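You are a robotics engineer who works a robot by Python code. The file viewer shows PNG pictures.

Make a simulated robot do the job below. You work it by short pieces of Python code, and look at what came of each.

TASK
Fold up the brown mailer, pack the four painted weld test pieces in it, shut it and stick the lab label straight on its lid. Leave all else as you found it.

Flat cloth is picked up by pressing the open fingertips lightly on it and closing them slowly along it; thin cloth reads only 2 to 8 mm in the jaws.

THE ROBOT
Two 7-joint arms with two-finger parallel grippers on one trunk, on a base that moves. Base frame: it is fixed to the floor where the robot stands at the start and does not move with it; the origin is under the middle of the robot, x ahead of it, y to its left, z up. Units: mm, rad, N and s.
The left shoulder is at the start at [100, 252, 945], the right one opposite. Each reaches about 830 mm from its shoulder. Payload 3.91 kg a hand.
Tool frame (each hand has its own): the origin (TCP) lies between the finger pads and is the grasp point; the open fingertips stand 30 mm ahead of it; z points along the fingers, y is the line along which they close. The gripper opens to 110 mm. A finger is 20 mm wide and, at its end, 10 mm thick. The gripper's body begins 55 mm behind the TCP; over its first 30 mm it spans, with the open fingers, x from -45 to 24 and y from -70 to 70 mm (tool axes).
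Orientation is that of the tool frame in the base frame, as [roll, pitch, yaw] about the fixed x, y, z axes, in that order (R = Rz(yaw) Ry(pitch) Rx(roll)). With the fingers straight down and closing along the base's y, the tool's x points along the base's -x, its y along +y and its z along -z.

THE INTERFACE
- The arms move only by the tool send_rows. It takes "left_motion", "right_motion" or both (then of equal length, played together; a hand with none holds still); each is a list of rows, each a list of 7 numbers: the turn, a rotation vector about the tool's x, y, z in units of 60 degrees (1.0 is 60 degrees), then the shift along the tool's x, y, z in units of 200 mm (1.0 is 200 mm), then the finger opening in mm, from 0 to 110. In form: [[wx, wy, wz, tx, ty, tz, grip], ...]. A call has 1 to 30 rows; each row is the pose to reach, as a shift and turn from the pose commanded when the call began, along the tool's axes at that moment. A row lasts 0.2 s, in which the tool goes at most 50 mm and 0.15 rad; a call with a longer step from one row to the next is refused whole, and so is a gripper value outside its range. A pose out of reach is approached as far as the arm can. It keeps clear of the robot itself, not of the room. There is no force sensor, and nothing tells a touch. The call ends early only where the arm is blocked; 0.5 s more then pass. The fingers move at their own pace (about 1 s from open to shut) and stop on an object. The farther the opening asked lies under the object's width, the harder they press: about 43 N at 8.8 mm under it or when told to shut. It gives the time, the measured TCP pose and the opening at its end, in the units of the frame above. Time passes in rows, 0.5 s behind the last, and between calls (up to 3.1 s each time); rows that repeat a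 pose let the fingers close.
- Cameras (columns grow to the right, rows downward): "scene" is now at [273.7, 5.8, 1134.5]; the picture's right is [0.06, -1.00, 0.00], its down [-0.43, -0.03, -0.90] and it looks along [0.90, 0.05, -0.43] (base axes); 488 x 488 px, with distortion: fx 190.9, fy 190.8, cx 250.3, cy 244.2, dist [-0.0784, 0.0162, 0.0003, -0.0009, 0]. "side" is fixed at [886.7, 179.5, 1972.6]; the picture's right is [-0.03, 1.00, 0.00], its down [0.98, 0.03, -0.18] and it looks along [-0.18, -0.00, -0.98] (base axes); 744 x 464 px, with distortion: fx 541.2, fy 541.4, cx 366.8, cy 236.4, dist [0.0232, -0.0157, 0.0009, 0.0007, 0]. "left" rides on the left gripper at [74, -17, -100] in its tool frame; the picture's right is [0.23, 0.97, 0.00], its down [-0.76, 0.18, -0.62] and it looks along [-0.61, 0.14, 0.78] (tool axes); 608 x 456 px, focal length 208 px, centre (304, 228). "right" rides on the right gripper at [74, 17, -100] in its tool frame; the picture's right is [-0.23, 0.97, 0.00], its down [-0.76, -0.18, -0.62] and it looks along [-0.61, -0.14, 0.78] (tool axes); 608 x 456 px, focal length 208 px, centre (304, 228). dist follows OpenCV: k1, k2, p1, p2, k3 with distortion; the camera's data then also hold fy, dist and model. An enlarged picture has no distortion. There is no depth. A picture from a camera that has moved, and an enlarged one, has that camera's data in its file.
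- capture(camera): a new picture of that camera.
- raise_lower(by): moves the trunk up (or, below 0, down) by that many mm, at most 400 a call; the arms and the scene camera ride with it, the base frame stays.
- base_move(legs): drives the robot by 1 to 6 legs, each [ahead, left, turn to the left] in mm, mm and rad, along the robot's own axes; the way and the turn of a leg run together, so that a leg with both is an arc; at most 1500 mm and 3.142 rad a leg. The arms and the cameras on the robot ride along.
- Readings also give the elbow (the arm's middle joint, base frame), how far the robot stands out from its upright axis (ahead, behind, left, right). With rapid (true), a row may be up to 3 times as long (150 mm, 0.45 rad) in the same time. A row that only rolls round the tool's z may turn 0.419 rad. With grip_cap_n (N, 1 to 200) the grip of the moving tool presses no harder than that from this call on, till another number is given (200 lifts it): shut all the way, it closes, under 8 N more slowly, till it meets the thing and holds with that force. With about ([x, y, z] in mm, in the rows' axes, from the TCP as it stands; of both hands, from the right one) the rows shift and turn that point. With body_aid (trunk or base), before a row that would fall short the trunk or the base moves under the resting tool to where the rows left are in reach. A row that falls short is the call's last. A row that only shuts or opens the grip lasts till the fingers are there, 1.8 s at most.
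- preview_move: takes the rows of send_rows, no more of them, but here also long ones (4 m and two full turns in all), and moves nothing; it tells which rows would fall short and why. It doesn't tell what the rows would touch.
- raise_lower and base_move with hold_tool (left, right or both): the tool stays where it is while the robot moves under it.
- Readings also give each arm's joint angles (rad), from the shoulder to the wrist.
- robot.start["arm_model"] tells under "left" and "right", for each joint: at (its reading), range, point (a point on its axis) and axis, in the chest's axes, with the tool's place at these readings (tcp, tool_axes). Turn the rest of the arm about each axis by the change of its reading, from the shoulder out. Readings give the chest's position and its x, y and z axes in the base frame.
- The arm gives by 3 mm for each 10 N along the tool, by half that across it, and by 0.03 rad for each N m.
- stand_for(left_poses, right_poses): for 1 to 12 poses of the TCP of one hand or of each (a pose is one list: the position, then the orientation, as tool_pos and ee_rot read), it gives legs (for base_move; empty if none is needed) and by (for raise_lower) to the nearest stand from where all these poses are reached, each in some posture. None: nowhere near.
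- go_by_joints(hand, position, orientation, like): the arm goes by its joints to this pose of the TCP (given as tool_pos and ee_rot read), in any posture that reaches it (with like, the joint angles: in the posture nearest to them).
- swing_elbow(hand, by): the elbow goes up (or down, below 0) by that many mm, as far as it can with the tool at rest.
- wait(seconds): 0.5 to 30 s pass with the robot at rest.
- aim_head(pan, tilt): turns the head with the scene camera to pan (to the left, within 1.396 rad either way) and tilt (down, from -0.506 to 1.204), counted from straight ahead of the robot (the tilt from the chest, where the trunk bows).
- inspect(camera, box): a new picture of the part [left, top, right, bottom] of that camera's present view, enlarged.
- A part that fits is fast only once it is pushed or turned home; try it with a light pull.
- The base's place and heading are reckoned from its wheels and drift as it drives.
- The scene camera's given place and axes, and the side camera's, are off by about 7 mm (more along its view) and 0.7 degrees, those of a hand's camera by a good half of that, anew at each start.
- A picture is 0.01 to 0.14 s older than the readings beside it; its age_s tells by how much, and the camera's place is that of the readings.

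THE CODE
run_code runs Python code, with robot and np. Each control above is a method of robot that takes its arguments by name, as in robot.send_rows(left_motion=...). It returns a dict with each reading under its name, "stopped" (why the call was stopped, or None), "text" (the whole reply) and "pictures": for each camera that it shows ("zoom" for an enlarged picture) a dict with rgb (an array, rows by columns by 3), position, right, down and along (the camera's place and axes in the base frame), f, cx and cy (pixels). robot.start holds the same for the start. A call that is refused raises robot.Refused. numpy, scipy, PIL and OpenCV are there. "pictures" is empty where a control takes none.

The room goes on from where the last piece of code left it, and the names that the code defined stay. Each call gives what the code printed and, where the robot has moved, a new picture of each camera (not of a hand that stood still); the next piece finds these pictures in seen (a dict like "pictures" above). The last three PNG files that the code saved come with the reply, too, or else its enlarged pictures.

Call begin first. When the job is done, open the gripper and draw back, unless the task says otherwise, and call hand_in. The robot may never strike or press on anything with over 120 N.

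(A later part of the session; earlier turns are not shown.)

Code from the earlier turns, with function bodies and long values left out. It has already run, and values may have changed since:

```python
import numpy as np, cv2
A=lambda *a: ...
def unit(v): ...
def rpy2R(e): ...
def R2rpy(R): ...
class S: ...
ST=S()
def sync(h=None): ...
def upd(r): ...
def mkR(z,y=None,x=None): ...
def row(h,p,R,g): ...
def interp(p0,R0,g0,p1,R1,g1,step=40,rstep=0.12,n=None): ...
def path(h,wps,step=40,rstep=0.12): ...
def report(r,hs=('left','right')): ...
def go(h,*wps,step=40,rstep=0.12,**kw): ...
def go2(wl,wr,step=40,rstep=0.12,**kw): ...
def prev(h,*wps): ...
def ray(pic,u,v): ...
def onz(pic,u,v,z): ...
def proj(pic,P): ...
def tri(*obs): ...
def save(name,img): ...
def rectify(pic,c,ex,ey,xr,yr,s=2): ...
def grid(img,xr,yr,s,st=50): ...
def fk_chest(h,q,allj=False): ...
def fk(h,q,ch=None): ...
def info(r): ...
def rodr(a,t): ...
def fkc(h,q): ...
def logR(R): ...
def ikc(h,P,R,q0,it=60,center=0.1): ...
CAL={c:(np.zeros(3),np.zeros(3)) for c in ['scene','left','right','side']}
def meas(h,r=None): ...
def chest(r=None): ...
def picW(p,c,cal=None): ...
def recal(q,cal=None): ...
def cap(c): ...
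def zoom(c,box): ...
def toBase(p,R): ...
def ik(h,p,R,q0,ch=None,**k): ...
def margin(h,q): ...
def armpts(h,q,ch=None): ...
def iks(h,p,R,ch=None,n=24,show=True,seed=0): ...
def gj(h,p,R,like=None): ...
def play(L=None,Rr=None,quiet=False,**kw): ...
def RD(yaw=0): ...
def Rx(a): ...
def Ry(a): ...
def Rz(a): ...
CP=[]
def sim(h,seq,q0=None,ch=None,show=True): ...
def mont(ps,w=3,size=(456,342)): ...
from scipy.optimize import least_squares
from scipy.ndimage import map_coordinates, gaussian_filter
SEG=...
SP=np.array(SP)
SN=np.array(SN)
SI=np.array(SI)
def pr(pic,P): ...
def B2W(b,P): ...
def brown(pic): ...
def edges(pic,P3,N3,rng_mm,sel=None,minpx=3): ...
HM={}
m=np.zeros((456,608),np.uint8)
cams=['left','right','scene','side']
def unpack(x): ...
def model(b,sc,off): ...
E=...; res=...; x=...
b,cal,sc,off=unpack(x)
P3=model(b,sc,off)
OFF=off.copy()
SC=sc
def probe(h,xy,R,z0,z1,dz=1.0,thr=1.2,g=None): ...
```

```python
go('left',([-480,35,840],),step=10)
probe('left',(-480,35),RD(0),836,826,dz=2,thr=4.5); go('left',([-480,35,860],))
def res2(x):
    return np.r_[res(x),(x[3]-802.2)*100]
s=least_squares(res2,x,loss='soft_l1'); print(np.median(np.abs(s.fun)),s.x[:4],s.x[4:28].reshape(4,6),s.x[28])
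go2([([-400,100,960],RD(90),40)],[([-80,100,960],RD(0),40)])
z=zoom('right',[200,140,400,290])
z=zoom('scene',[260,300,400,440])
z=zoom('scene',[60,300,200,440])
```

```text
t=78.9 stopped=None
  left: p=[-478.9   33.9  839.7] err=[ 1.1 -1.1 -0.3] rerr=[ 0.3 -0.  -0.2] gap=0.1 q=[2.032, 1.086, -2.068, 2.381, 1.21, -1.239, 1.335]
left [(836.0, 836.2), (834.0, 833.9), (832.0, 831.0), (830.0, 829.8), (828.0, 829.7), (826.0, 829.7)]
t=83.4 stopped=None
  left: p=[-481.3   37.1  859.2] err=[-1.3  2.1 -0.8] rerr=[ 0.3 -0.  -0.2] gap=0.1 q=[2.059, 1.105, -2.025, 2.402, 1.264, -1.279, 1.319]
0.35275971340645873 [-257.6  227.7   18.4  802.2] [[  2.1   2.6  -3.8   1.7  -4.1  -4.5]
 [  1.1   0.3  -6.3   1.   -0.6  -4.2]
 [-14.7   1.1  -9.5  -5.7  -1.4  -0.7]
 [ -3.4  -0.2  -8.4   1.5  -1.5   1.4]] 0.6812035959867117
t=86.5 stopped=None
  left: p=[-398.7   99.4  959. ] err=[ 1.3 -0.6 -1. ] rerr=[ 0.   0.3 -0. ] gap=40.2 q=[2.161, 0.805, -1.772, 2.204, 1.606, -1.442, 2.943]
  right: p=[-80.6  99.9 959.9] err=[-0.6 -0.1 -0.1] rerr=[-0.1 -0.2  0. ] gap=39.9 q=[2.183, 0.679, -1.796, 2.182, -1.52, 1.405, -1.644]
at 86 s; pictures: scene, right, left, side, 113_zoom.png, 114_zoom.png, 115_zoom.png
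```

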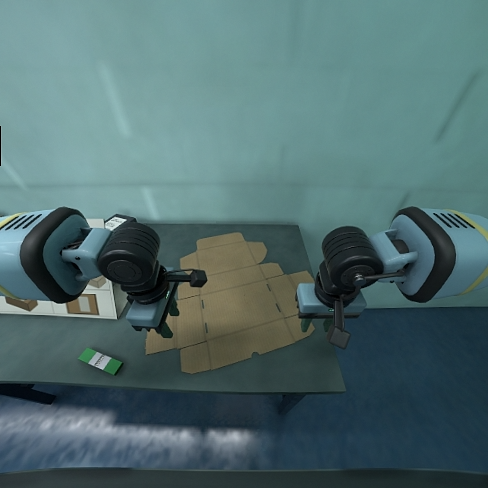

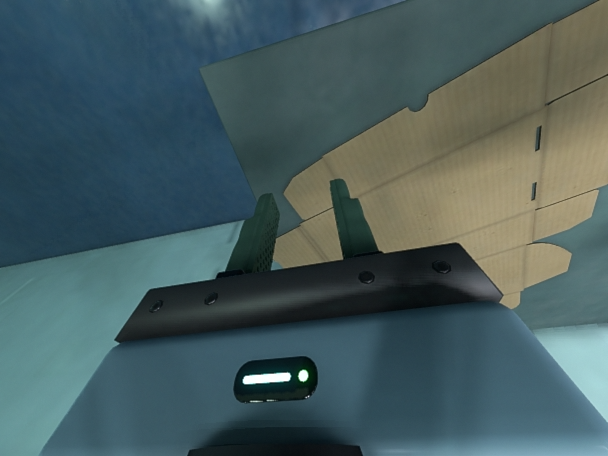

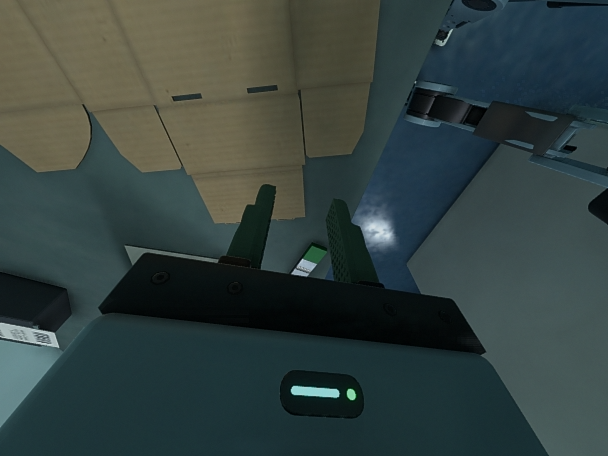

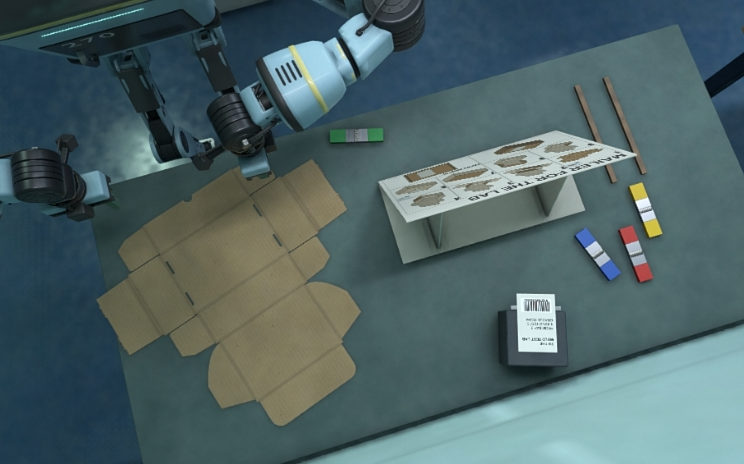

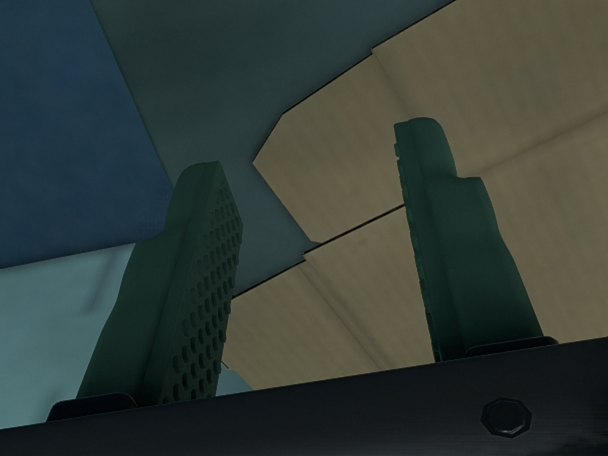

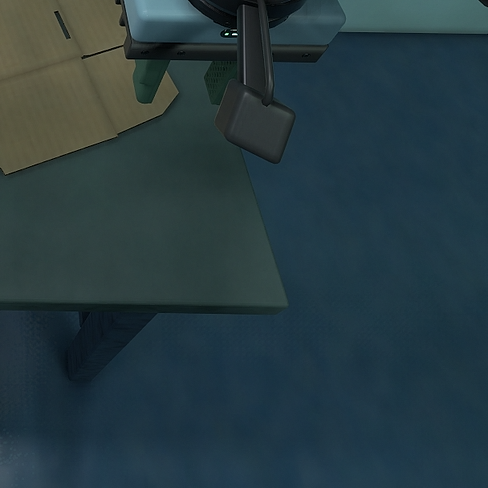

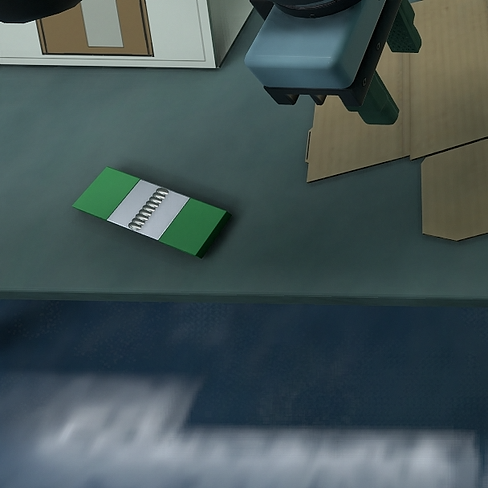

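```python
b,cal,sc,off=unpack(s.x); CAL.update(cal); BX=b.copy()
def fitblank(pics,b0,segs=None,rgs=(15,8,3)):
    b=A(b0).copy(); sel=np.ones(len(SP),bool) if segs is None else segs
    for rg in rgs:
        P3=model(b,SC,OFF); N3=np.c_[SN,np.zeros(len(SN))]@Rz(b[2]).T
        E=[edges(p,P3,N3,rg,sel=sel&((SI<15)|(rg<=3)),minpx=2) for p in pics]
        def rs(x):
            P3=model([*x,b[3]],SC,OFF)
            return np.concatenate([((pr(p,P3[e[:,0].astype(int)])-e[:,1:3])*e[:,3:5]).sum(1)/e[:,5] for p,e in zip(pics,E) if len(e)])
        s_=least_squares(rs,b[:3],loss='cauchy'); b[:3]=s_.x
    print('blank',b,'n',[len(e) for e in E],'med',np.median(np.abs(s_.fun)).round(2)); return b
go('right',([90,60,1000],RD(0),0))
p0=B2W(BX,[-40,0])[0]; R0=RD(-90+BX[2])
go('left',([p0[0],p0[1],900],R0,100))
go('left',([p0[0],p0[1],842],),step=20)
go('left',([p0[0],p0[1],829],R0,100,5))
go('left',([-190-40,125,829],RD(-90),100,20))
```

```text
t=87.9 stopped=None
  right: p=[ 91.2  59.4 999.9] err=[ 1.2 -0.6 -0.1] rerr=[-0.1 -0.1  0.1] gap=0.0 q=[2.265, 1.306, -1.731, 2.381, -1.459, 1.585, -2.058]
t=93.0 stopped=None
  left: p=[-294.4  214.8  899.4] err=[ 1.2 -0.3 -0.6] rerr=[-0.1  0.1 -0.4] gap=100.3 q=[1.993, 0.37, -1.768, 1.597, 1.559, -1.374, -0.045]
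t=94.1 stopped=None
  left: p=[-294.2  216.3  842.8] err=[1.4 1.2 0.8] rerr=[-0.   0.2 -0.2] gap=100.3 q=[1.894, 0.351, -1.803, 1.545, 1.475, -1.302, -0.051]
t=95.4 stopped=None
  left: p=[-295.1  213.8  833.5] err=[ 0.5 -1.3  4.5] rerr=[ 0.   0.1 -0.2] gap=100.3 q=[1.873, 0.346, -1.808, 1.531, 1.459, -1.288, -0.054]
t=99.8 stopped=None
  left: p=[-230.   125.2  832.7] err=[-0.   0.2  3.7] rerr=[0.  0.1 0.2] gap=100.2 q=[1.887, 0.237, -1.855, 1.761, 1.396, -1.292, -0.023]
at 100 s; pictures: scene, right, left, side
```

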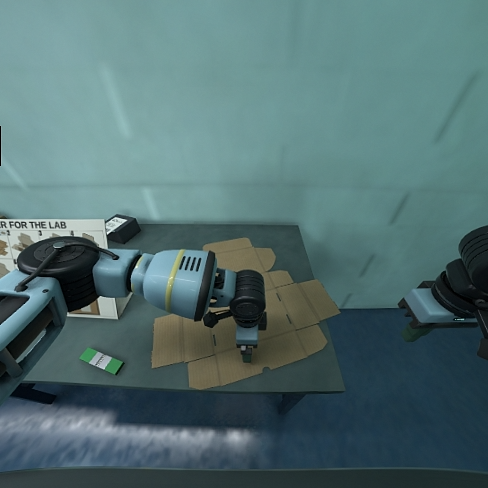

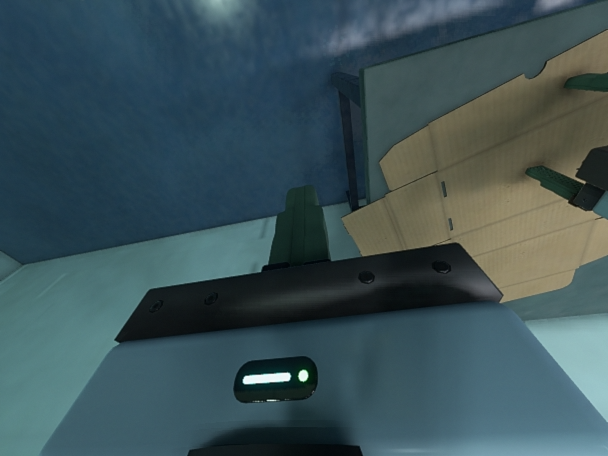

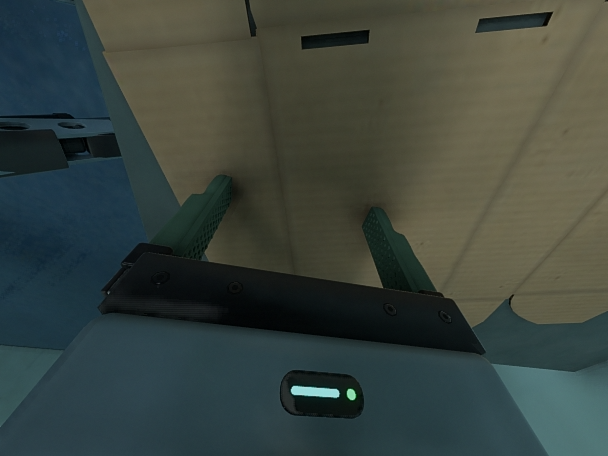

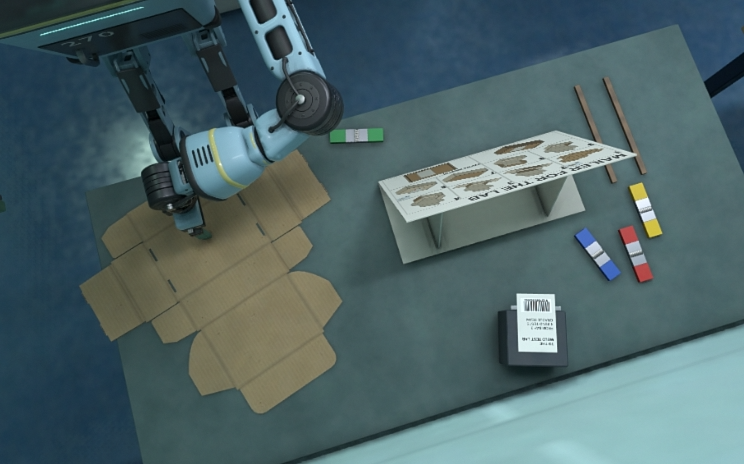

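```python
go('left',([-230,125,900],),step=20)
go('left',([-400,40,1000],RD(-90)))
pS=zoom('side',[60,120,380,430]); pH=zoom('scene',[130,210,360,410])
BX=fitblank([pS],[-222,195,17,803],rgs=(25,15,8,3))
BX=fitblank([pS,pH],BX,rgs=(5,3))
def topview(pic,xr=(-600,120),yr=(-100,650),z=803,s=1.3):
    return grid(rectify(pic,A(0,0,z),A(1,0,0),A(0,1,0),xr,yr,s),xr,yr,s,50)
save('rect.png',topview(pS))
```

```text
t=101.0 stopped=None
  left: p=[-230.2  126.7  900.4] err=[-0.2  1.7  0.4] rerr=[0.  0.1 0. ] gap=100.3 q=[1.988, 0.262, -1.775, 1.822, 1.51, -1.375, -0.019]
t=102.6 stopped=None
  left: p=[-400.5   40.9 1001.2] err=[-0.5  0.9  1.2] rerr=[ 0.1 -0.1  0. ] gap=100.3 q=[2.208, 0.866, -1.665, 2.405, 1.703, -1.515, -0.058]
blank [-228.5  192.    17.6  803. ] n [183] med 0.16
blank [-228.2  191.6   17.5  803. ] n [183, 181] med 0.31
at 103 s; pictures: scene, left, side, rect.png
```

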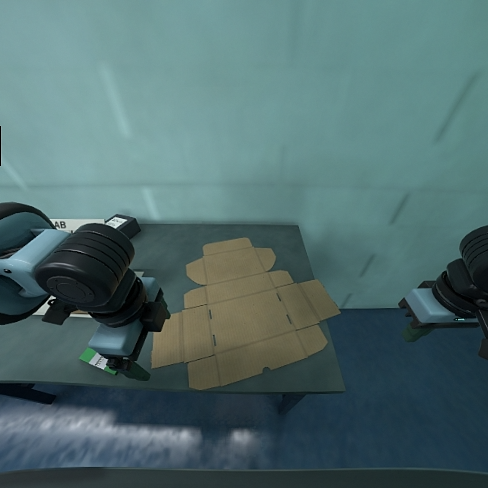

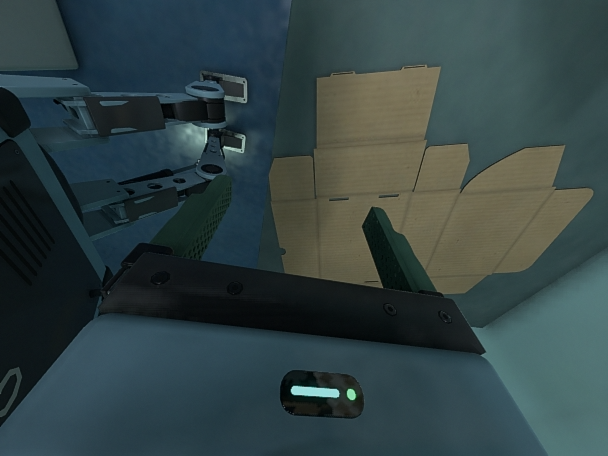

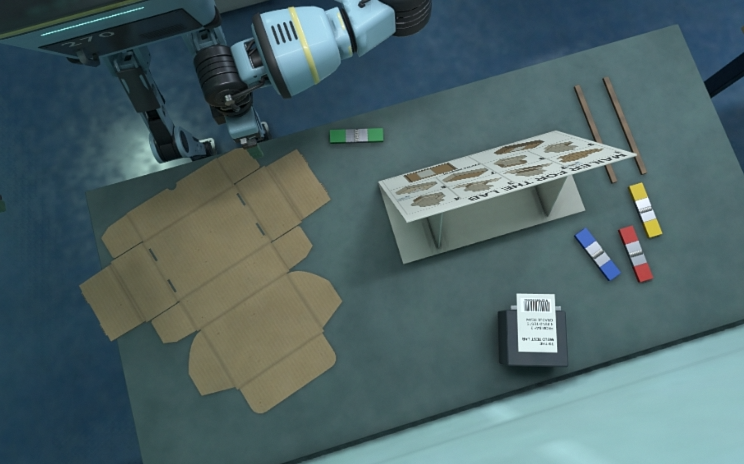

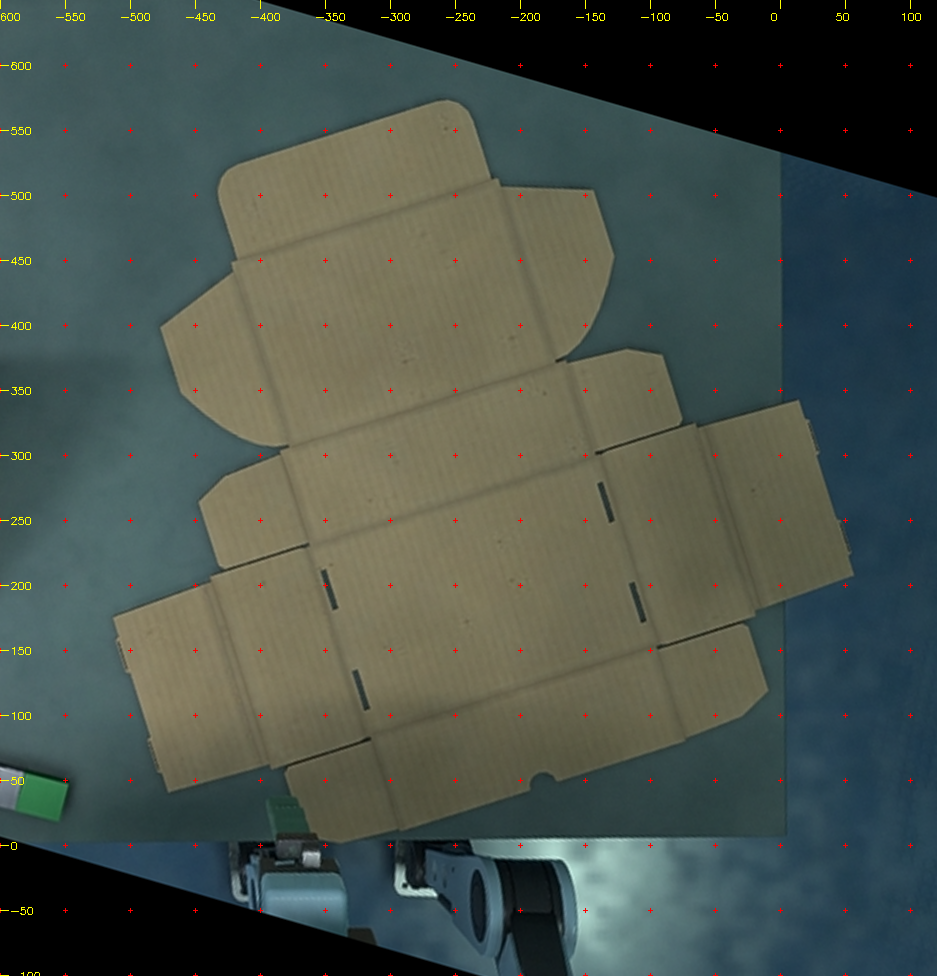

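```python
def Rb(b): return Rz(b[2])
for ang in (20,35):
  zt=Rb(BX)@A(-np.cos(np.radians(ang)),np.sin(np.radians(ang)),0)
  tip=B2W(BX,[250,-40,-1.5])[0]; tcp=tip-30*zt
  print(ang,tip,tcp)
  for sy in (1,-1):
    R=mkR(zt,y=[0,0,sy]); print(' y',sy,'x',R[:,0]*10); iks('right',tcp,R,n=12)
print(ST.last['right_joint angles'])
```

```text
20 [ 22.2 228.8 801.5] [ 52.2 227.5 801.5]
 y 1 x [ -0.4 -10.    0. ]
   right [0.91, 0.51, -0.3, 0.85, 2.16, -1.65, -0.28] marg 0.36 elbow [190. -65. 910.]
   right [1.05, 0.69, -0.87, 0.85, -0.49, 1.49, 2.69] marg 0.31 elbow [228. -52. 948.]
   right [1.55, 0.71, -2.13, 0.85, -2.68, -1.49, -0.86] marg 0.18 elbow [ 232.    9. 1027.]
 y -1 x [ 0.4 10.   0. ]
   right [1.45, 0.75, -1.86, 0.85, 0.25, 1.45, -0.77] marg 0.55 elbow [ 240.   -7. 1012.]
   right [1.08, 0.7, -0.94, 0.85, -0.44, 1.48, -0.47] marg 0.53 elbow [231. -50. 952.]
   right [0.93, 0.55, -0.4, 0.85, -0.89, 1.61, -0.31] marg 0.40 elbow [199. -64. 916.]
35 [ 22.2 228.8 801.5] [ 50.8 219.8 801.5]
 y 1 x [-3.  -9.5  0. ]
   right [0.65, 0.5, -0.09, 1.19, 2.12, -1.36, -0.17] marg 0.65 elbow [ 191. -134.  877.]
   right [1.49, 0.91, -1.97, 1.19, 0.52, 1.14, 2.16] marg 0.60 elbow [ 279.  -33. 1035.]
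   right [0.86, 0.83, -0.83, 1.19, -0.32, 1.1, 2.64] marg 0.36 elbow [ 267. -107.  948.]
   right [1.49, 0.9, -1.98, 1.19, -2.61, -1.15, -0.99] marg 0.25 elbow [ 278.  -32. 1036.]
 y -1 x [3.  9.5 0. ]
   right [0.83, 0.81, -0.75, 1.19, -0.39, 1.11, -0.46] marg 0.89 elbow [ 262. -111.  940.]
   right [0.65, 0.53, -0.15, 1.19, -0.96, 1.32, -0.19] marg 0.68 elbow [ 200. -133.  882.]
   right [1.52, 0.9, -2.03, 1.19, 0.56, 1.16, -1.01] marg 0.54 elbow [ 277.  -29. 1039.]
   right [1.59, 0.87, -2.18, 1.19, -2.47, -1.19, 2.08] marg 0.39 elbow [ 272.  -17. 1049.]
[2.269, 1.302, -1.744, 2.379, -1.463, 1.583, -2.056]
at 103 s; pictures: none, as the robot has not moved
```

```python
zt=Rb(BX)@A(-np.cos(np.radians(40)),np.sin(np.radians(40)),0)
tip=B2W(BX,[252,-40,-1.5])[0]; tcp=tip-30*zt; Rp=mkR(zt,y=[0,0,-1])
pre=tcp-70*zt
q,e=ik('right',pre+[40,0,150],Rp,[0.9,0.8,-0.8,1.3,-0.39,1.11,-0.46]); print(q.tolist(),e)
gj('right',pre+[40,0,150],Rp,q)
go('right',(pre+[0,0,80],Rp,40),(pre,Rp,40))
go('right',(tcp,Rp,40),step=15)
z=zoom('scene',[280,260,420,400])
```

```text
[0.6804495047192886, 1.274173050976451, -0.578648455041307, 1.5467769782074092, -0.10741166816484342, 1.04871646346231, -0.3620484492173664] 0.0005717628740568647
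t=106.6 stopped=None
  right: p=[157.  191.  951.7] err=[0. 0. 0.] rerr=[0. 0. 0.] gap=0.0 q=[0.703, 1.283, -0.625, 1.541, -0.082, 1.049, -0.382]
t=108.2 stopped=None
  right: p=[114.9 193.5 802.1] err=[-1.6  2.2  0.6] rerr=[ 0.1 -0.1 -0. ] gap=40.2 q=[0.719, 0.935, -0.723, 1.201, -0.251, 1.143, -0.555]
t=109.7 stopped=None
  right: p=[ 51.9 219.4 801.6] err=[0.1 1.4 0.1] rerr=[ 0.  -0.1 -0. ] gap=40.2 q=[0.78, 0.843, -0.763, 1.257, -0.314, 0.998, -0.517]
at 110 s; pictures: scene, right, side, 131_zoom.png
```

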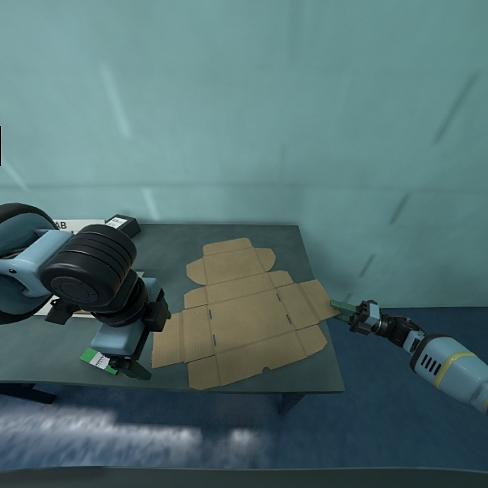

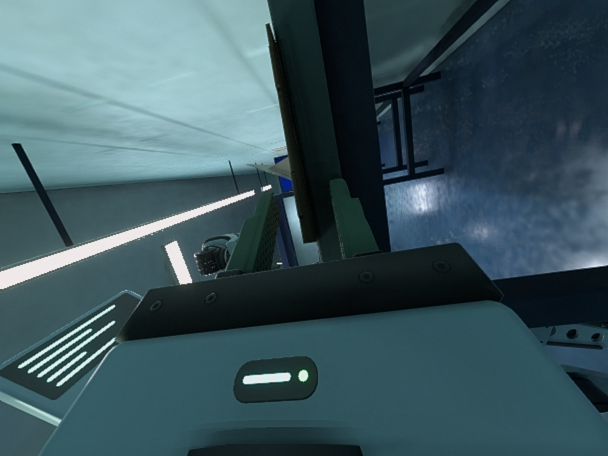

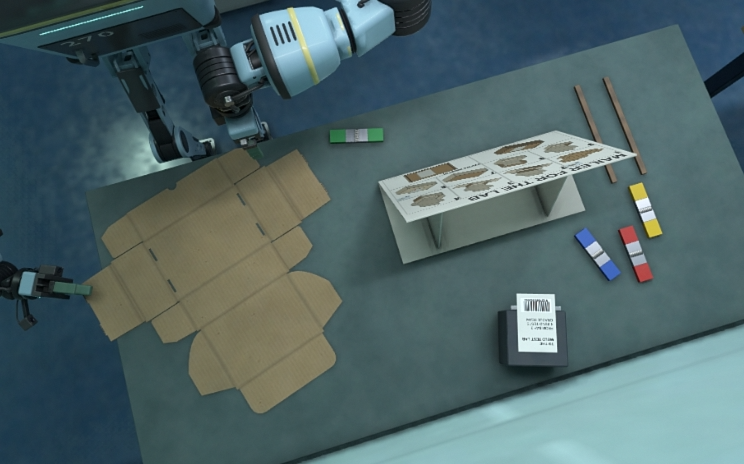

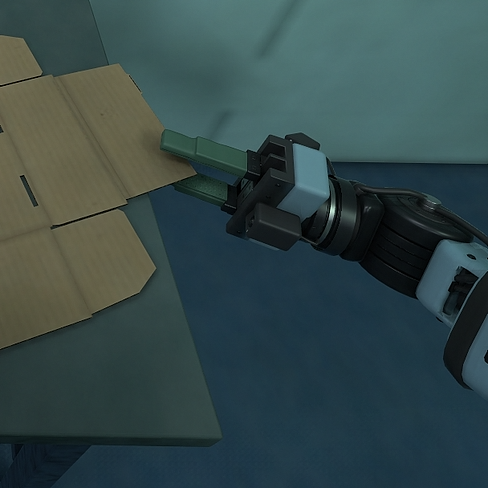

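```python
go('right',(None,None,0,6),grip_cap_n=25)
def carry(h,b0,b1,n):
    p,R=ST.cmd[h]; pl=Rz(b0[2]).T@(p-A(b0[0],b0[1],b0[3])); Rl=Rz(b0[2]).T@R; out=[]
    for k in range(1,n+1):
        b=A(b0)+(A(b1)-A(b0))*k/n; out.append((B2W(b,pl)[0],Rz(b[2])@Rl,ST.grip[h]))
    return out
b1=A(-150,120,0,803); sq=carry('right',BX,b1,20); sim('right',sq)
play(None,sq)
pS=zoom('side',[30,90,350,400]); pH=zoom('scene',[150,230,400,440])
BX=fitblank([pS,pH],b1,rgs=(25,15,8,3))
```

```text
t=112.4 stopped=None
  right: p=[ 51.8 219.5 801.9] err=[0.  1.6 0.4] rerr=[-0. -0. -0.] gap=2.5 q=[0.78, 0.841, -0.761, 1.255, -0.314, 1.0, -0.517]
right worst err 0.0 min margins [1.03, 1.27, 1.82, 0.77, 2.57, 1.03, 1.99] end q [-0.12, 1.09, -0.25, 1.74, 0.13, 0.82, -1.01]
t=116.8 stopped=None
  right: p=[124.7  62.4 801.3] err=[-0.3  1.7 -0.2] rerr=[-0.1 -0.3  0. ] gap=2.5 q=[-0.122, 1.089, -0.25, 1.742, 0.124, 0.815, -1.009]
blank [-150.8  119.1    0.   803. ] n [179, 185] med 0.31
at 117 s; pictures: scene, right, side, 135_zoom.png, 136_zoom.png
```

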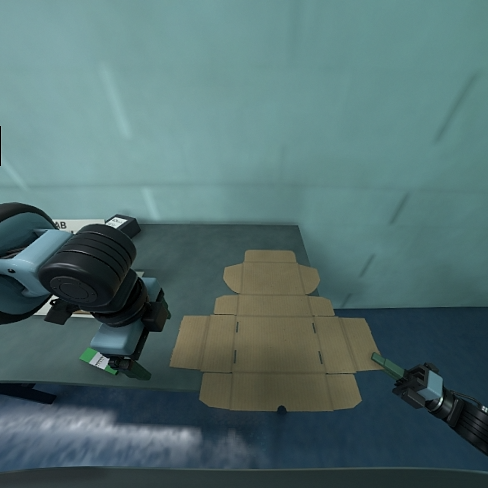

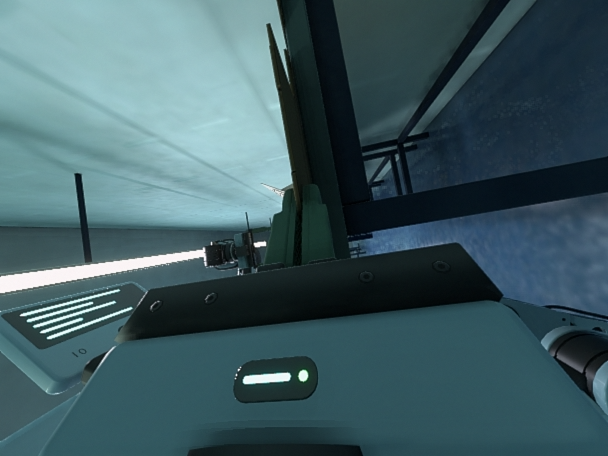

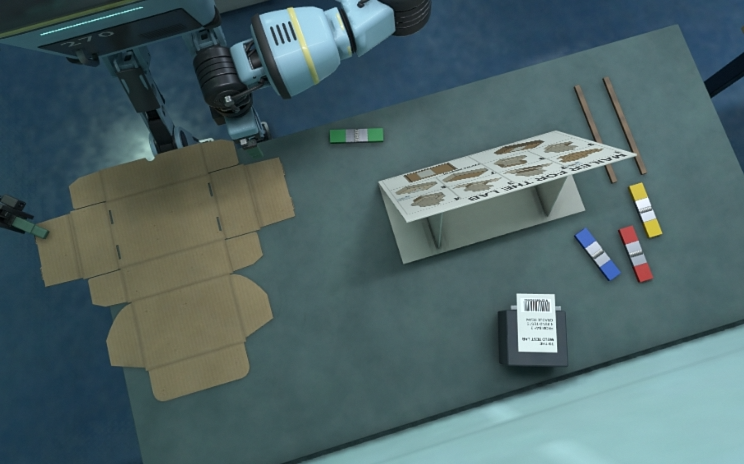

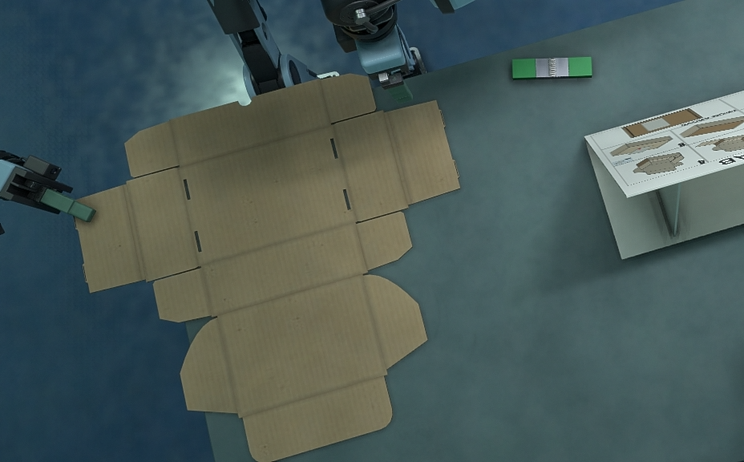

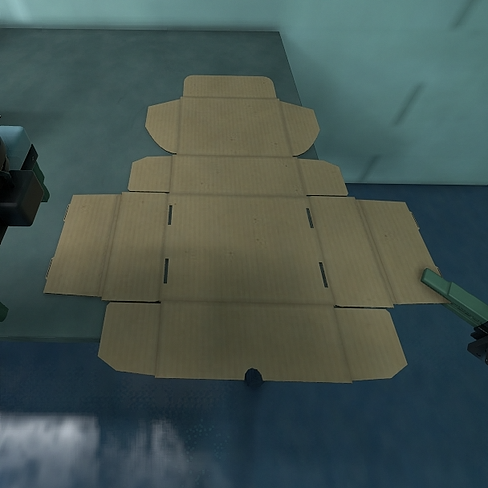

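```python
TH=2.8; ZC=801.5   # mid-plane of the floor panel
def mir(P,sx,sy=1): return [(x*sx,y*sy) for x,y in P]
PAN={}  # name: parent, hinge point, outward dir, polygon
PAN['bot']=(None,None,None,[(-118,-76.5),(118,-76.5),(118,76.5),(-118,76.5)])
PAN['F']=('bot',(0,-76.5),(0,-1),[(-115.5,-76.5),(115.5,-76.5),(115.5,-153.7),(-115.5,-153.7)])
PAN['B']=('bot',(0,76.5),(0,1),[(-115.5,76.5),(115.5,76.5),(115.5,153.7),(-115.5,153.7)])
PAN['lid']=('B',(0,153.7),(0,1),[(-107.5,153.7),(107.5,153.7),(107.5,303),(-107.5,303)])
PAN['tuck']=('lid',(0,303),(0,1),[(-102.5,303),(102.5,303),(102.5,352),(96,367),(81,373.7),(-81,373.7),(-96,367),(-102.5,352)])
ear=[(115.5,80),(184,80),(187.3,83),(187.3,135.5),(162,148.4),(115.5,151.4)]
for s,n in ((1,'R'),(-1,'L')):
    PAN['eF'+n]=('F',(115.5*s,0),(s,0),mir(ear,s,-1)); PAN['eB'+n]=('B',(115.5*s,0),(s,0),mir(ear,s))
    PAN['o'+n]=('bot',(118.5*s,0),(s,0),mir([(118.5,-77.7),(196,-77.7),(196,77.7),(118.5,77.7)],s))
    PAN['b'+n]=('o'+n,(196*s,0),(s,0),mir([(196,-73.3),(202.5,-73.3),(202.5,73.3),(196,73.3)],s))
    PAN['i'+n]=('b'+n,(202.5*s,0),(s,0),mir([(202.5,-73.2),(277,-70.8),(277,-56),(280.5,-54),(280.5,-27),(277,-25),(277,25),(280.5,27),(280.5,54),(277,56),(277,70.8),(202.5,73.2)],s))
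    PAN['d'+n]=('lid',(107.5*s,0),(s,0),mir([(107.5,156),(122,158),(140,170),(155,187),(174.5,219),(174.5,272.3),(107.5,296.7)],s))
ANG={k:0. for k in PAN}
def T4(R,t): M=np.eye(4); M[:3,:3]=R; M[:3,3]=t; return M
def ptf(name,ang=None,b=None):
    ang=ang or ANG; b=BX if b is None else b
    par,h,d,_=PAN[name]
    if par is None: return T4(Rz(b[2]),[b[0],b[1],ZC])
    ax=np.cross([*d,0],[0,0,1]); R=rodr(ax,np.radians(ang[name])); h=A(*h,0)
    return ptf(par,ang,b)@T4(R,h-R@h)
def tp(M,P):
    P=np.atleast_2d(A(P))
    if P.shape[1]==2: P=np.c_[P,np.zeros(len(P))]
    return P@M[:3,:3].T+M[:3,3]
def ppoly(name,ang=None,b=None): return tp(ptf(name,ang,b),PAN[name][3])
def overlay(pic,ang=None,b=None,names=None,img=None,col=(255,0,0),up=1):
    im=(pic['rgb'] if img is None else img).copy()
    if up!=1 and img is None: im=cv2.resize(im,None,fx=up,fy=up,interpolation=cv2.INTER_CUBIC)
    for n in names or PAN:
        P=ppoly(n,ang,b); P=np.vstack([np.linspace(P[i],P[(i+1)%len(P)],6) for i in range(len(P))]); uv=(pr(pic,P)+0.5)*up-0.5
        if np.isfinite(uv).all() and np.abs(uv).max()<1e5: cv2.polylines(im,[(uv*16).astype(np.int32)],True,col,1,cv2.LINE_AA,4)
    return im
def boxes(h,g):
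    cy=17 if h=='right' else -17; B={}
    for s in (1,-1):
        B['tip%d'%s]=((-7,7),sorted((s*g/2,s*(g/2+10))),(20,30)); B['tipb%d'%s]=((-10,10),sorted((s*g/2,s*(g/2+10))),(6,20))
        B['fin%d'%s]=((-10,10),sorted((s*g/2,s*(g/2+16))),(-55,6))
    B['body']=((-45,24),(-72,72),(-85,-55)); B['body2']=((-45,30),(-62,62),(-122,-85)); B['cam']=((55,105),(cy-24,cy+24),(-135,-85)); B['brk']=((30,80),(-12,cy+12) if cy>0 else (cy-12,12),(-175,-120))
    B['neck']=((-42,42),(-42,42),(-160,-122)); B['wrist']=((-52,52),(-52,52),(-242,-160))
    return B
_bp={}
def bpts(h,g):
    k=(h,round(g))
    if k not in _bp:
        o={}
        for n,(xs,ys,zs) in boxes(h,g).items():
            st=2.5 if n[:3] in('tip','fin') else 8
            ax=[np.linspace(a,b_,max(2,int(np.ceil((b_-a)/st))+1)) for a,b_ in (xs,ys,zs)]
            G=np.stack(np.meshgrid(*ax,indexing='ij'),-1); m=np.ones(G.shape[:3],bool); m[1:-1,1:-1,1:-1]=False; o[n]=G[m]
        _bp[k]=o
    return _bp[k]
def sdbox(P,bx):
    lo=np.array([b_[0] for b_ in bx]); hi=np.array([b_[1] for b_ in bx]); d=np.maximum(lo-P,P-hi)
    return np.linalg.norm(np.maximum(d,0),axis=1)+np.minimum(d.max(1),0)
def handhand(wl,wr):
    best=(1e9,); BR=boxes('right',wr[2])
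    for n,P in bpts('left',wl[2]).items():
        Q=((P@wl[1].T+wl[0])-wr[0])@wr[1]
        for m,bx in BR.items():
            d=sdbox(Q,bx).min()
            if d<best[0]: best=(round(float(d),1),n,m)
    return best
from matplotlib.path import Path as MPath
```

```text
Traceback (most recent call last):
  File "code26", line 66, in <module>
    from matplotlib.path import Path as MPath
ModuleNotFoundError: No module named 'matplotlib'
at 117 s; pictures: none, as the robot has not moved
```

```python
def sdpoly(Q,poly):
    V=A(poly); W_=np.roll(V,-1,0); E=W_-V; D=Q[:,None,:]-V[None]
    t=np.clip((D*E).sum(-1)/(E*E).sum(-1),0,1); d=np.linalg.norm(D-t[...,None]*E,axis=-1).min(1)
    y=Q[:,1:2]; c=((V[:,1]>y)!=(W_[:,1]>y))&(Q[:,0:1]<E[:,0]*(y-V[:,1])/(E[:,1]+1e-12)+V[:,0])
    return np.where(c.sum(1)%2==1,-d,d)
def sdpanel(P,name,ang=None,b=None):
    M=ptf(name,ang,b); Q=(P-M[:3,3])@M[:3,:3]; d=np.c_[sdpoly(Q[:,:2],PAN[name][3]),np.abs(Q[:,2])-TH/2]
    return np.linalg.norm(np.maximum(d,0),axis=1)+np.minimum(d.max(1),0)
TABLE=((-1410,3),(5,685),(772,800)); BOARD=((-1045,-625),(160,357),(800,1080))
def clear(h,w,ang=None,b=None,lim=12,names=None):
    out=[]
    for n,P in bpts(h,w[2]).items():
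        Pw=P@w[1].T+w[0]; c=Pw.mean(0); rad=np.linalg.norm(Pw-c,axis=1).max()
        for nm,bx in (('table',TABLE),('board',BOARD)):
            d=sdbox(Pw,bx).min()
            if d<lim: out.append((round(float(d),1),n,nm))
        for nm in (names or PAN):
            if sdpanel(c[None],nm,ang,b)[0]>rad+lim: continue
            d=sdpanel(Pw,nm,ang,b).min()
            if d<lim: out.append((round(float(d),1),n,nm))
    out.sort(); seen_=set(); o=[]
    for d,n,nm in out:
        k=(n[:3] if n[:3]=='tip' else n,nm)
        if k not in seen_: seen_.add(k); o.append((d,n,nm))
    return o
def pframe(name,ang=None,b=None):
    M=ptf(name,ang,b); _,h,d,_=PAN[name]
    return M, tp(M,h)[0], M[:3,:3]@A(*d,0), M[:3,2]
def pushpose(h,name,pt,R,ang=None,b=None,side=-1,gap=0,g=0):
    # TCP so that the fingers just touch panel `name` from its outer (side=-1) or inner (+1) face, fingertip centre over flat-blank point pt
    M=ptf(name,ang,b); m=M[:3,2]*side; p=tp(M,pt)[0]-30*R[:,2]
    P=np.vstack([v for k,v in bpts(h,g).items() if k[:3] in('tip','fin')])@R.T+p
    Q=(P-M[:3,3])@M[:3,:3]; ins=sdpoly(Q[:,:2],PAN[name][3])<=0.5
    return p+m*(TH/2+gap-(Q[ins,2]*side).min())
def W(x,y,z=0,b=None):
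    b=BX if b is None else b
    return B2W([b[0],b[1],b[2],800],[x,y,z])[0]
def an(**k): d=dict(ANG); d.update(k); return d
def show(cam,box,name='o.png',ang=None,names=None):
    p=zoom(cam,box); save(name,np.hstack([p['rgb'],overlay(p,ang,names=names)])); return p
def zbox(cam,P,pad=15):
    pic=cap(cam); uv=pr(pic,A(P)); lo=np.nanmin(uv,0)-pad; hi=np.nanmax(uv,0)+pad; H,W_=pic['rgb'].shape[:2]
    return [max(0,lo[0]),max(0,lo[1]),min(W_,hi[0]),min(H,hi[1])]
go('right',(None,None,40,5))
p,R=ST.cmd['right']; go('right',(p-60*R[:,2],),(p-60*R[:,2]+[0,0,110],None,0))
Re=Ry(45)@RD(-90)
hold=(W(-10,-95,32.8-4),RD(-90),0)
sq=[(pushpose('right','eFR',(170,-122),Re,an(eFR=t)),Re,0) for t in range(0,136,15)]
for t,w in zip(range(0,136,15),sq): print(t,w[0],clear('right',w,an(eFR=t)),handhand(hold,w))
iks('right',sq[0][0],Re,n=12); iks('right',sq[-1][0],Re,n=12); iks('left',hold[0],hold[1],n=8)
```

```text
t=118.3 stopped=None
  right: p=[124.7  62.5 801.3] err=[-0.3  1.8 -0.2] rerr=[-0.1 -0.3  0. ] gap=40.6 q=[-0.122, 1.089, -0.25, 1.742, 0.124, 0.815, -1.009]
t=120.3 stopped=None
  right: p=[167.9  23.2 911. ] err=[-3.1  1.1 -0.5] rerr=[ 0.1 -0.3 -0.1] gap=0.0 q=[-0.944, 1.157, 0.609, 2.025, 0.215, 0.855, -0.923]
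0 [ 40.5  -2.7 790.4] [(-0.2, 'body', 'iR'), (-0.0, 'fin-1', 'eFR'), (-0.0, 'fin1', 'eFR'), (6.9, 'tipb-1', 'eFR'), (11.3, 'tip1', 'table')] (142.1, 'body2', 'cam')
15 [ 44.3  -2.7 815.5] [(0.0, 'fin-1', 'eFR'), (0.0, 'fin1', 'eFR'), (0.0, 'tipb-1', 'eFR')] (144.3, 'wrist', 'cam')
30 [ 41.2  -2.7 836. ] [(0.0, 'tipb-1', 'eFR'), (3.3, 'fin-1', 'eFR'), (3.3, 'fin1', 'eFR')] (137.1, 'wrist', 'cam')
45 [ 32.6  -2.7 853.2] [(0.0, 'tipb-1', 'eFR'), (6.7, 'fin-1', 'eFR'), (6.7, 'fin1', 'eFR')] (127.2, 'wrist', 'cam')
60 [ 20.6  -2.7 865.7] [(-0.0, 'tipb-1', 'eFR'), (9.2, 'fin-1', 'eFR'), (9.2, 'fin1', 'eFR')] (115.2, 'wrist', 'cam')
75 [  7.3  -2.8 873.4] [(-0.0, 'tip-1', 'eFR')] (100.5, 'body', 'tip-1')
90 [ -7.6  -2.8 877.2] [(-0.0, 'tip-1', 'eFR')] (85.1, 'body', 'tip-1')
105 [-23.4  -2.8 876.6] [(0.0, 'tip-1', 'eFR')] (70.2, 'body', 'tip1')
120 [-38.5  -2.8 871.5] [(-0.0, 'tip-1', 'eFR')] (56.2, 'wrist', 'cam')
135 [-51.5  -2.8 862.2] [(0.0, 'tip-1', 'eFR')] (43.1, 'wrist', 'cam')
   right [0.53, 1.4, -0.84, 2.18, -1.32, 0.65, -1.3] marg 0.33 elbow [ 361. -195. 1079.]
   right [0.02, 0.65, 0.13, 2.18, -1.74, 1.48, -1.27] marg 0.33 elbow [ 242. -303.  903.]
   right [1.62, 1.43, -2.02, 2.18, -1.16, 0.48, -1.41] marg 0.33 elbow [ 361. -158. 1115.]
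   right [-0.85, 1.9, 0.33, 2.18, 2.48, -0.28, 1.32] marg 0.30 elbow [ 347. -103. 1160.]
   right [-0.74, 2.35, -0.06, 2.18, 1.05, 0.42, 2.91] marg 0.09 elbow [ 270.    4. 1218.]
   right [2.09, -0.14, 2.55, 2.18, -1.42, -1.45, -0.46] marg 0.02 elbow [   3.  106. 1157.]
   right [-0.78, 2.08, 0.45, 2.44, 1.4, -0.17, 2.69] marg 0.08 elbow [ 318.  -49. 1191.]
   right [0.91, 1.27, -1.04, 2.44, -1.72, 0.76, -0.66] marg 0.08 elbow [ 346. -153. 1053.]
   right [0.24, 0.65, -0.11, 2.44, -1.85, 1.49, -0.83] marg 0.08 elbow [ 237. -247.  888.]
   right [1.77, 1.29, -1.98, 2.44, -1.69, 0.5, -0.6] marg 0.08 elbow [ 347. -109. 1115.]
   right [-0.67, 2.24, 0.28, 2.44, -0.33, -0.03, -1.81] marg 0.08 elbow [ 290.  -20. 1224.]
   left [1.81, 0.04, -1.83, 1.89, -1.85, 1.39, -2.82] marg 0.18 elbow [-455.   91. 1082.]
at 120 s; pictures: scene, right, side
```

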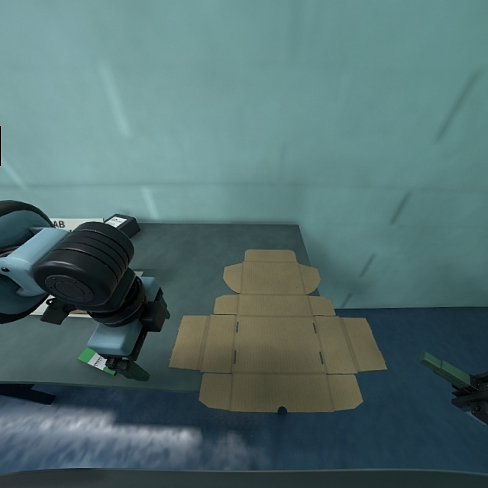

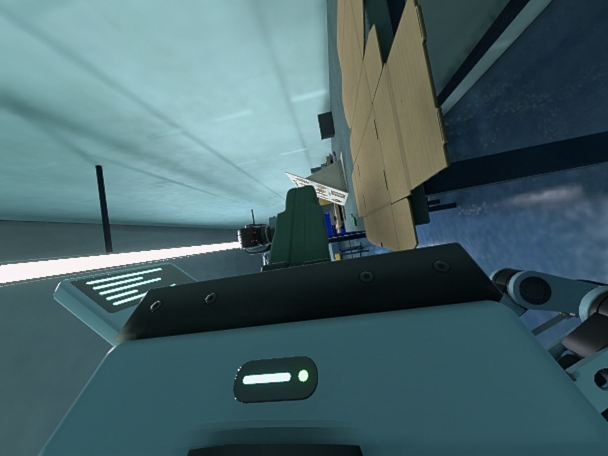

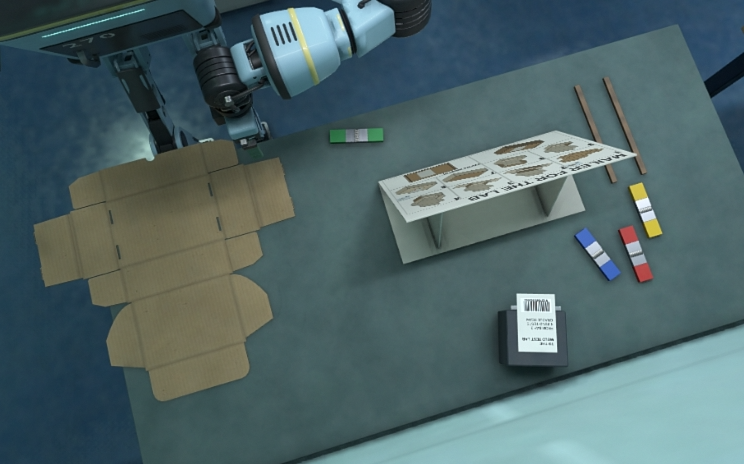

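```python
pS=zoom('side',[20,110,340,420]); BS=fitblank([pS],BX,rgs=(5,3))
r=upd(robot.base_move(legs=[[-110,-55,-0.015]])); sync()
upd(robot.wait(seconds=1)); sync()
pH=zoom('scene',[130,200,380,400]); pL=cap('left')
bh=fitblank([pH],BX,rgs=(20,10,5,3)); bl=fitblank([pL],bh,rgs=(10,5,3))
def rereg(b_seen,b_true):
    dR=Rz(b_true[2]-b_seen[2]); dt=A(b_true[0],b_true[1],0)-dR@A(b_seen[0],b_seen[1],0)
    ST.RW=dR@ST.RW; ST.tW=dR@ST.tW+dt
    for h in ST.cmd: ST.cmd[h]=(dR@ST.cmd[h][0]+dt,dR@ST.cmd[h][1])
print(chest()[0],meas('left')[0],meas('right')[0])
```

```text
blank [-150.8  119.7    0.1  803. ] n [186] med 0.16
blank [-150.   117.5    0.1  803. ] n [182] med 0.19
blank [-150.   118.8    0.2  803. ] n [98] med 0.3
[-159.5 -362.3 1163.6] [-340.3  -67.8  999.5] [228.2 -94.7 910.3]
at 123 s; pictures: scene, right, left, side, 141_zoom.png, 144_zoom.png
```

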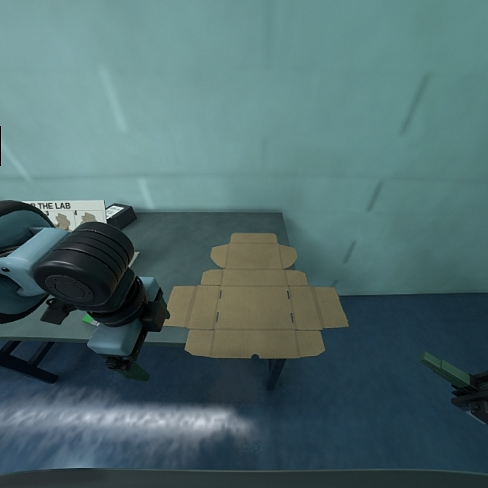

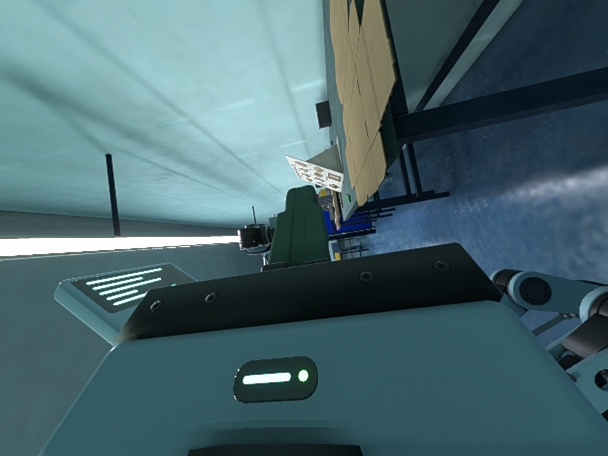

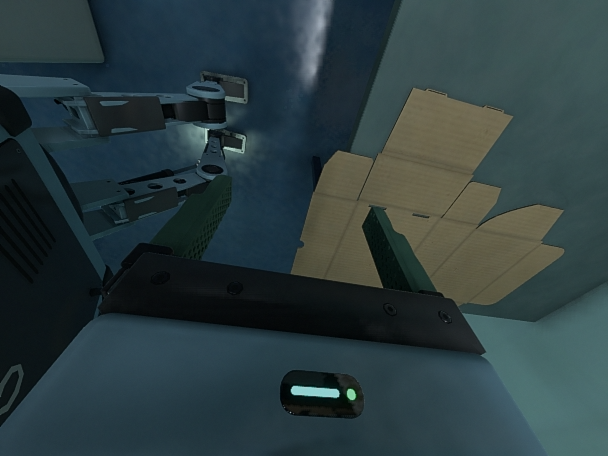

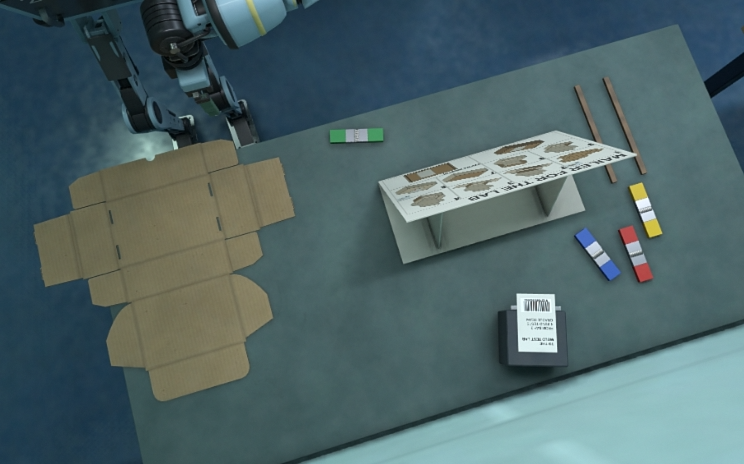

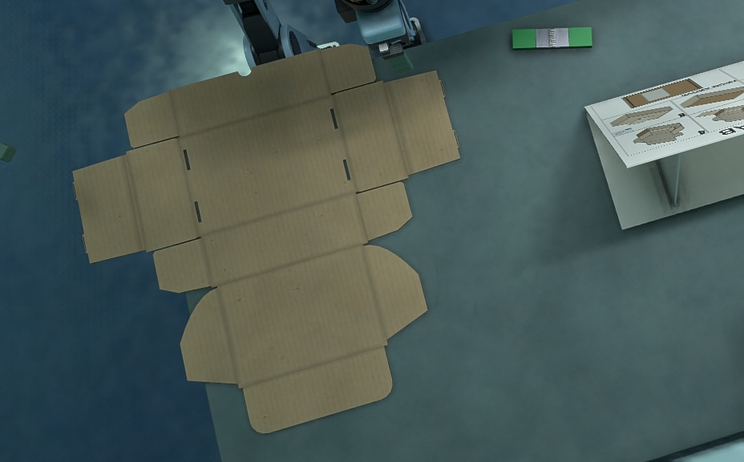

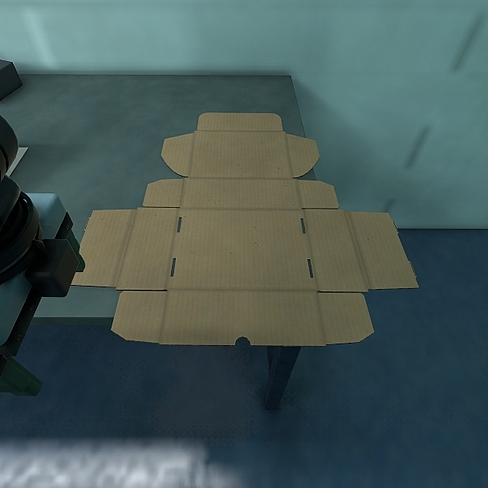

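```python
rereg((bh+bl)/2,BS); BX=BS.copy()
def run(h,ws,step=25,rstep=0.1,**k): return go(h,*ws,step=step,rstep=rstep,**k)
def chk(h,ws,other=None,ang=None,lim=3,step=20):
    sq=path(h,ws,step); sim(h,sq); bad={}
    for w in sq:
        for d,n,nm in clear(h,w,ang,lim=lim): bad[(n,nm)]=min(d,bad.get((n,nm),99))
    o='left' if h=='right' else 'right'; wo=other or (*ST.cmd[o],ST.grip[o])
    hh=min((handhand(wo,w) if h=='right' else handhand(w,wo)) for w in sq[::2]+sq[-1:])
    print('  near:',bad,'hands:',hh)
hold=(W(-10,-95,32.8-4),RD(-90),0)
go('left',(hold[0]+[0,0,90],hold[1],0)); go('left',(hold[0]+[0,0,15],),step=25); go('left',(hold[0],None,None,4))
p0=pushpose('right','eFR',(177,-124),Re,an(eFR=0),gap=2)
pre=p0-50*Re[:,2]
q,e=ik('right',pre+[40,0,40],Re,[0.8,1.2,-1.0,1.9,-1.3,0.8,-1.3]); print(q.tolist(),e)
gj('right',pre+[40,0,40],Re,q)
ws=[(pre,Re,0),(p0,Re,0)]; chk('right',ws); run('right',ws,step=12)
def foldseq(h,name,ptf_,R,ts,g=0):
    return [(pushpose(h,name,ptf_(t) if callable(ptf_) else ptf_,R(t) if callable(R) else R,an(**{name:t}),g=g),R(t) if callable(R) else R,g) for t in ts]
sq=foldseq('right','eFR',lambda t:(177-min(t,30)/4,-124),Re,range(0,91,6))
play(None,sq)
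p=show('scene',[220,270,360,400],ang=an(eFR=90))
```

```text
t=125.2 stopped=None
  left: p=[-159.5   24.9  920.5] err=[1.2 0.2 1.7] rerr=[ 0.1  0.1 -0.4] gap=0.0 q=[2.039, 0.232, -1.74, 1.785, 1.564, -1.408, -0.026]
t=126.3 stopped=None
  left: p=[-159.1   25.   844.7] err=[1.5 0.3 0.9] rerr=[ 0.1  0.1 -0.4] gap=0.0 q=[1.927, 0.208, -1.836, 1.728, 1.44, -1.307, -0.03]
t=127.3 stopped=None
  left: p=[-159.8   24.3  832.6] err=[ 0.9 -0.4  3.8] rerr=[ 0.2  0.1 -0.4] gap=0.0 q=[1.904, 0.206, -1.847, 1.712, 1.419, -1.295, -0.035]
[0.9937365035897399, 1.3007149987808482, -0.8758187732940441, 1.9688225415746732, -1.154096395660388, 1.016737626655539, -1.246322757527201] 3.164233511211912e-06
t=131.9 stopped=None
  right: p=[123.2  -3.9 871.2] err=[0. 0. 0.] rerr=[0. 0. 0.] gap=0.0 q=[0.965, 1.299, -0.843, 1.972, -1.159, 1.021, -1.244]
right worst err 0.0 min margins [2.0, 1.31, 1.58, 0.54, 1.44, 1.01, 1.78] end q [0.96, 1.07, -0.98, 1.93, -1.42, 0.91, -1.11]
  near: {('tipb-1', 'eFR'): 1.5, ('body', 'iR'): -0.6, ('fin-1', 'eFR'): 1.3, ('fin1', 'eFR'): 1.4} hands: (149.1, 'body2', 'cam')
t=134.9 stopped=None
  right: p=[ 47.2  -5.  794.7] err=[-0.4 -1.  -0.6] rerr=[ 0.1  0.1 -0. ] gap=0.0 q=[0.956, 1.068, -0.995, 1.922, -1.419, 0.895, -1.121]
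t=138.6 stopped=None
  right: p=[ -5.5  -4.2 875.7] err=[ 2.  -0.1 -1. ] rerr=[-0.3  0.1 -0.1] gap=0.0 q=[1.108, 1.012, -0.972, 2.103, -1.524, 0.998, -0.773]
at 139 s; pictures: scene, right, left, side, o.png
```

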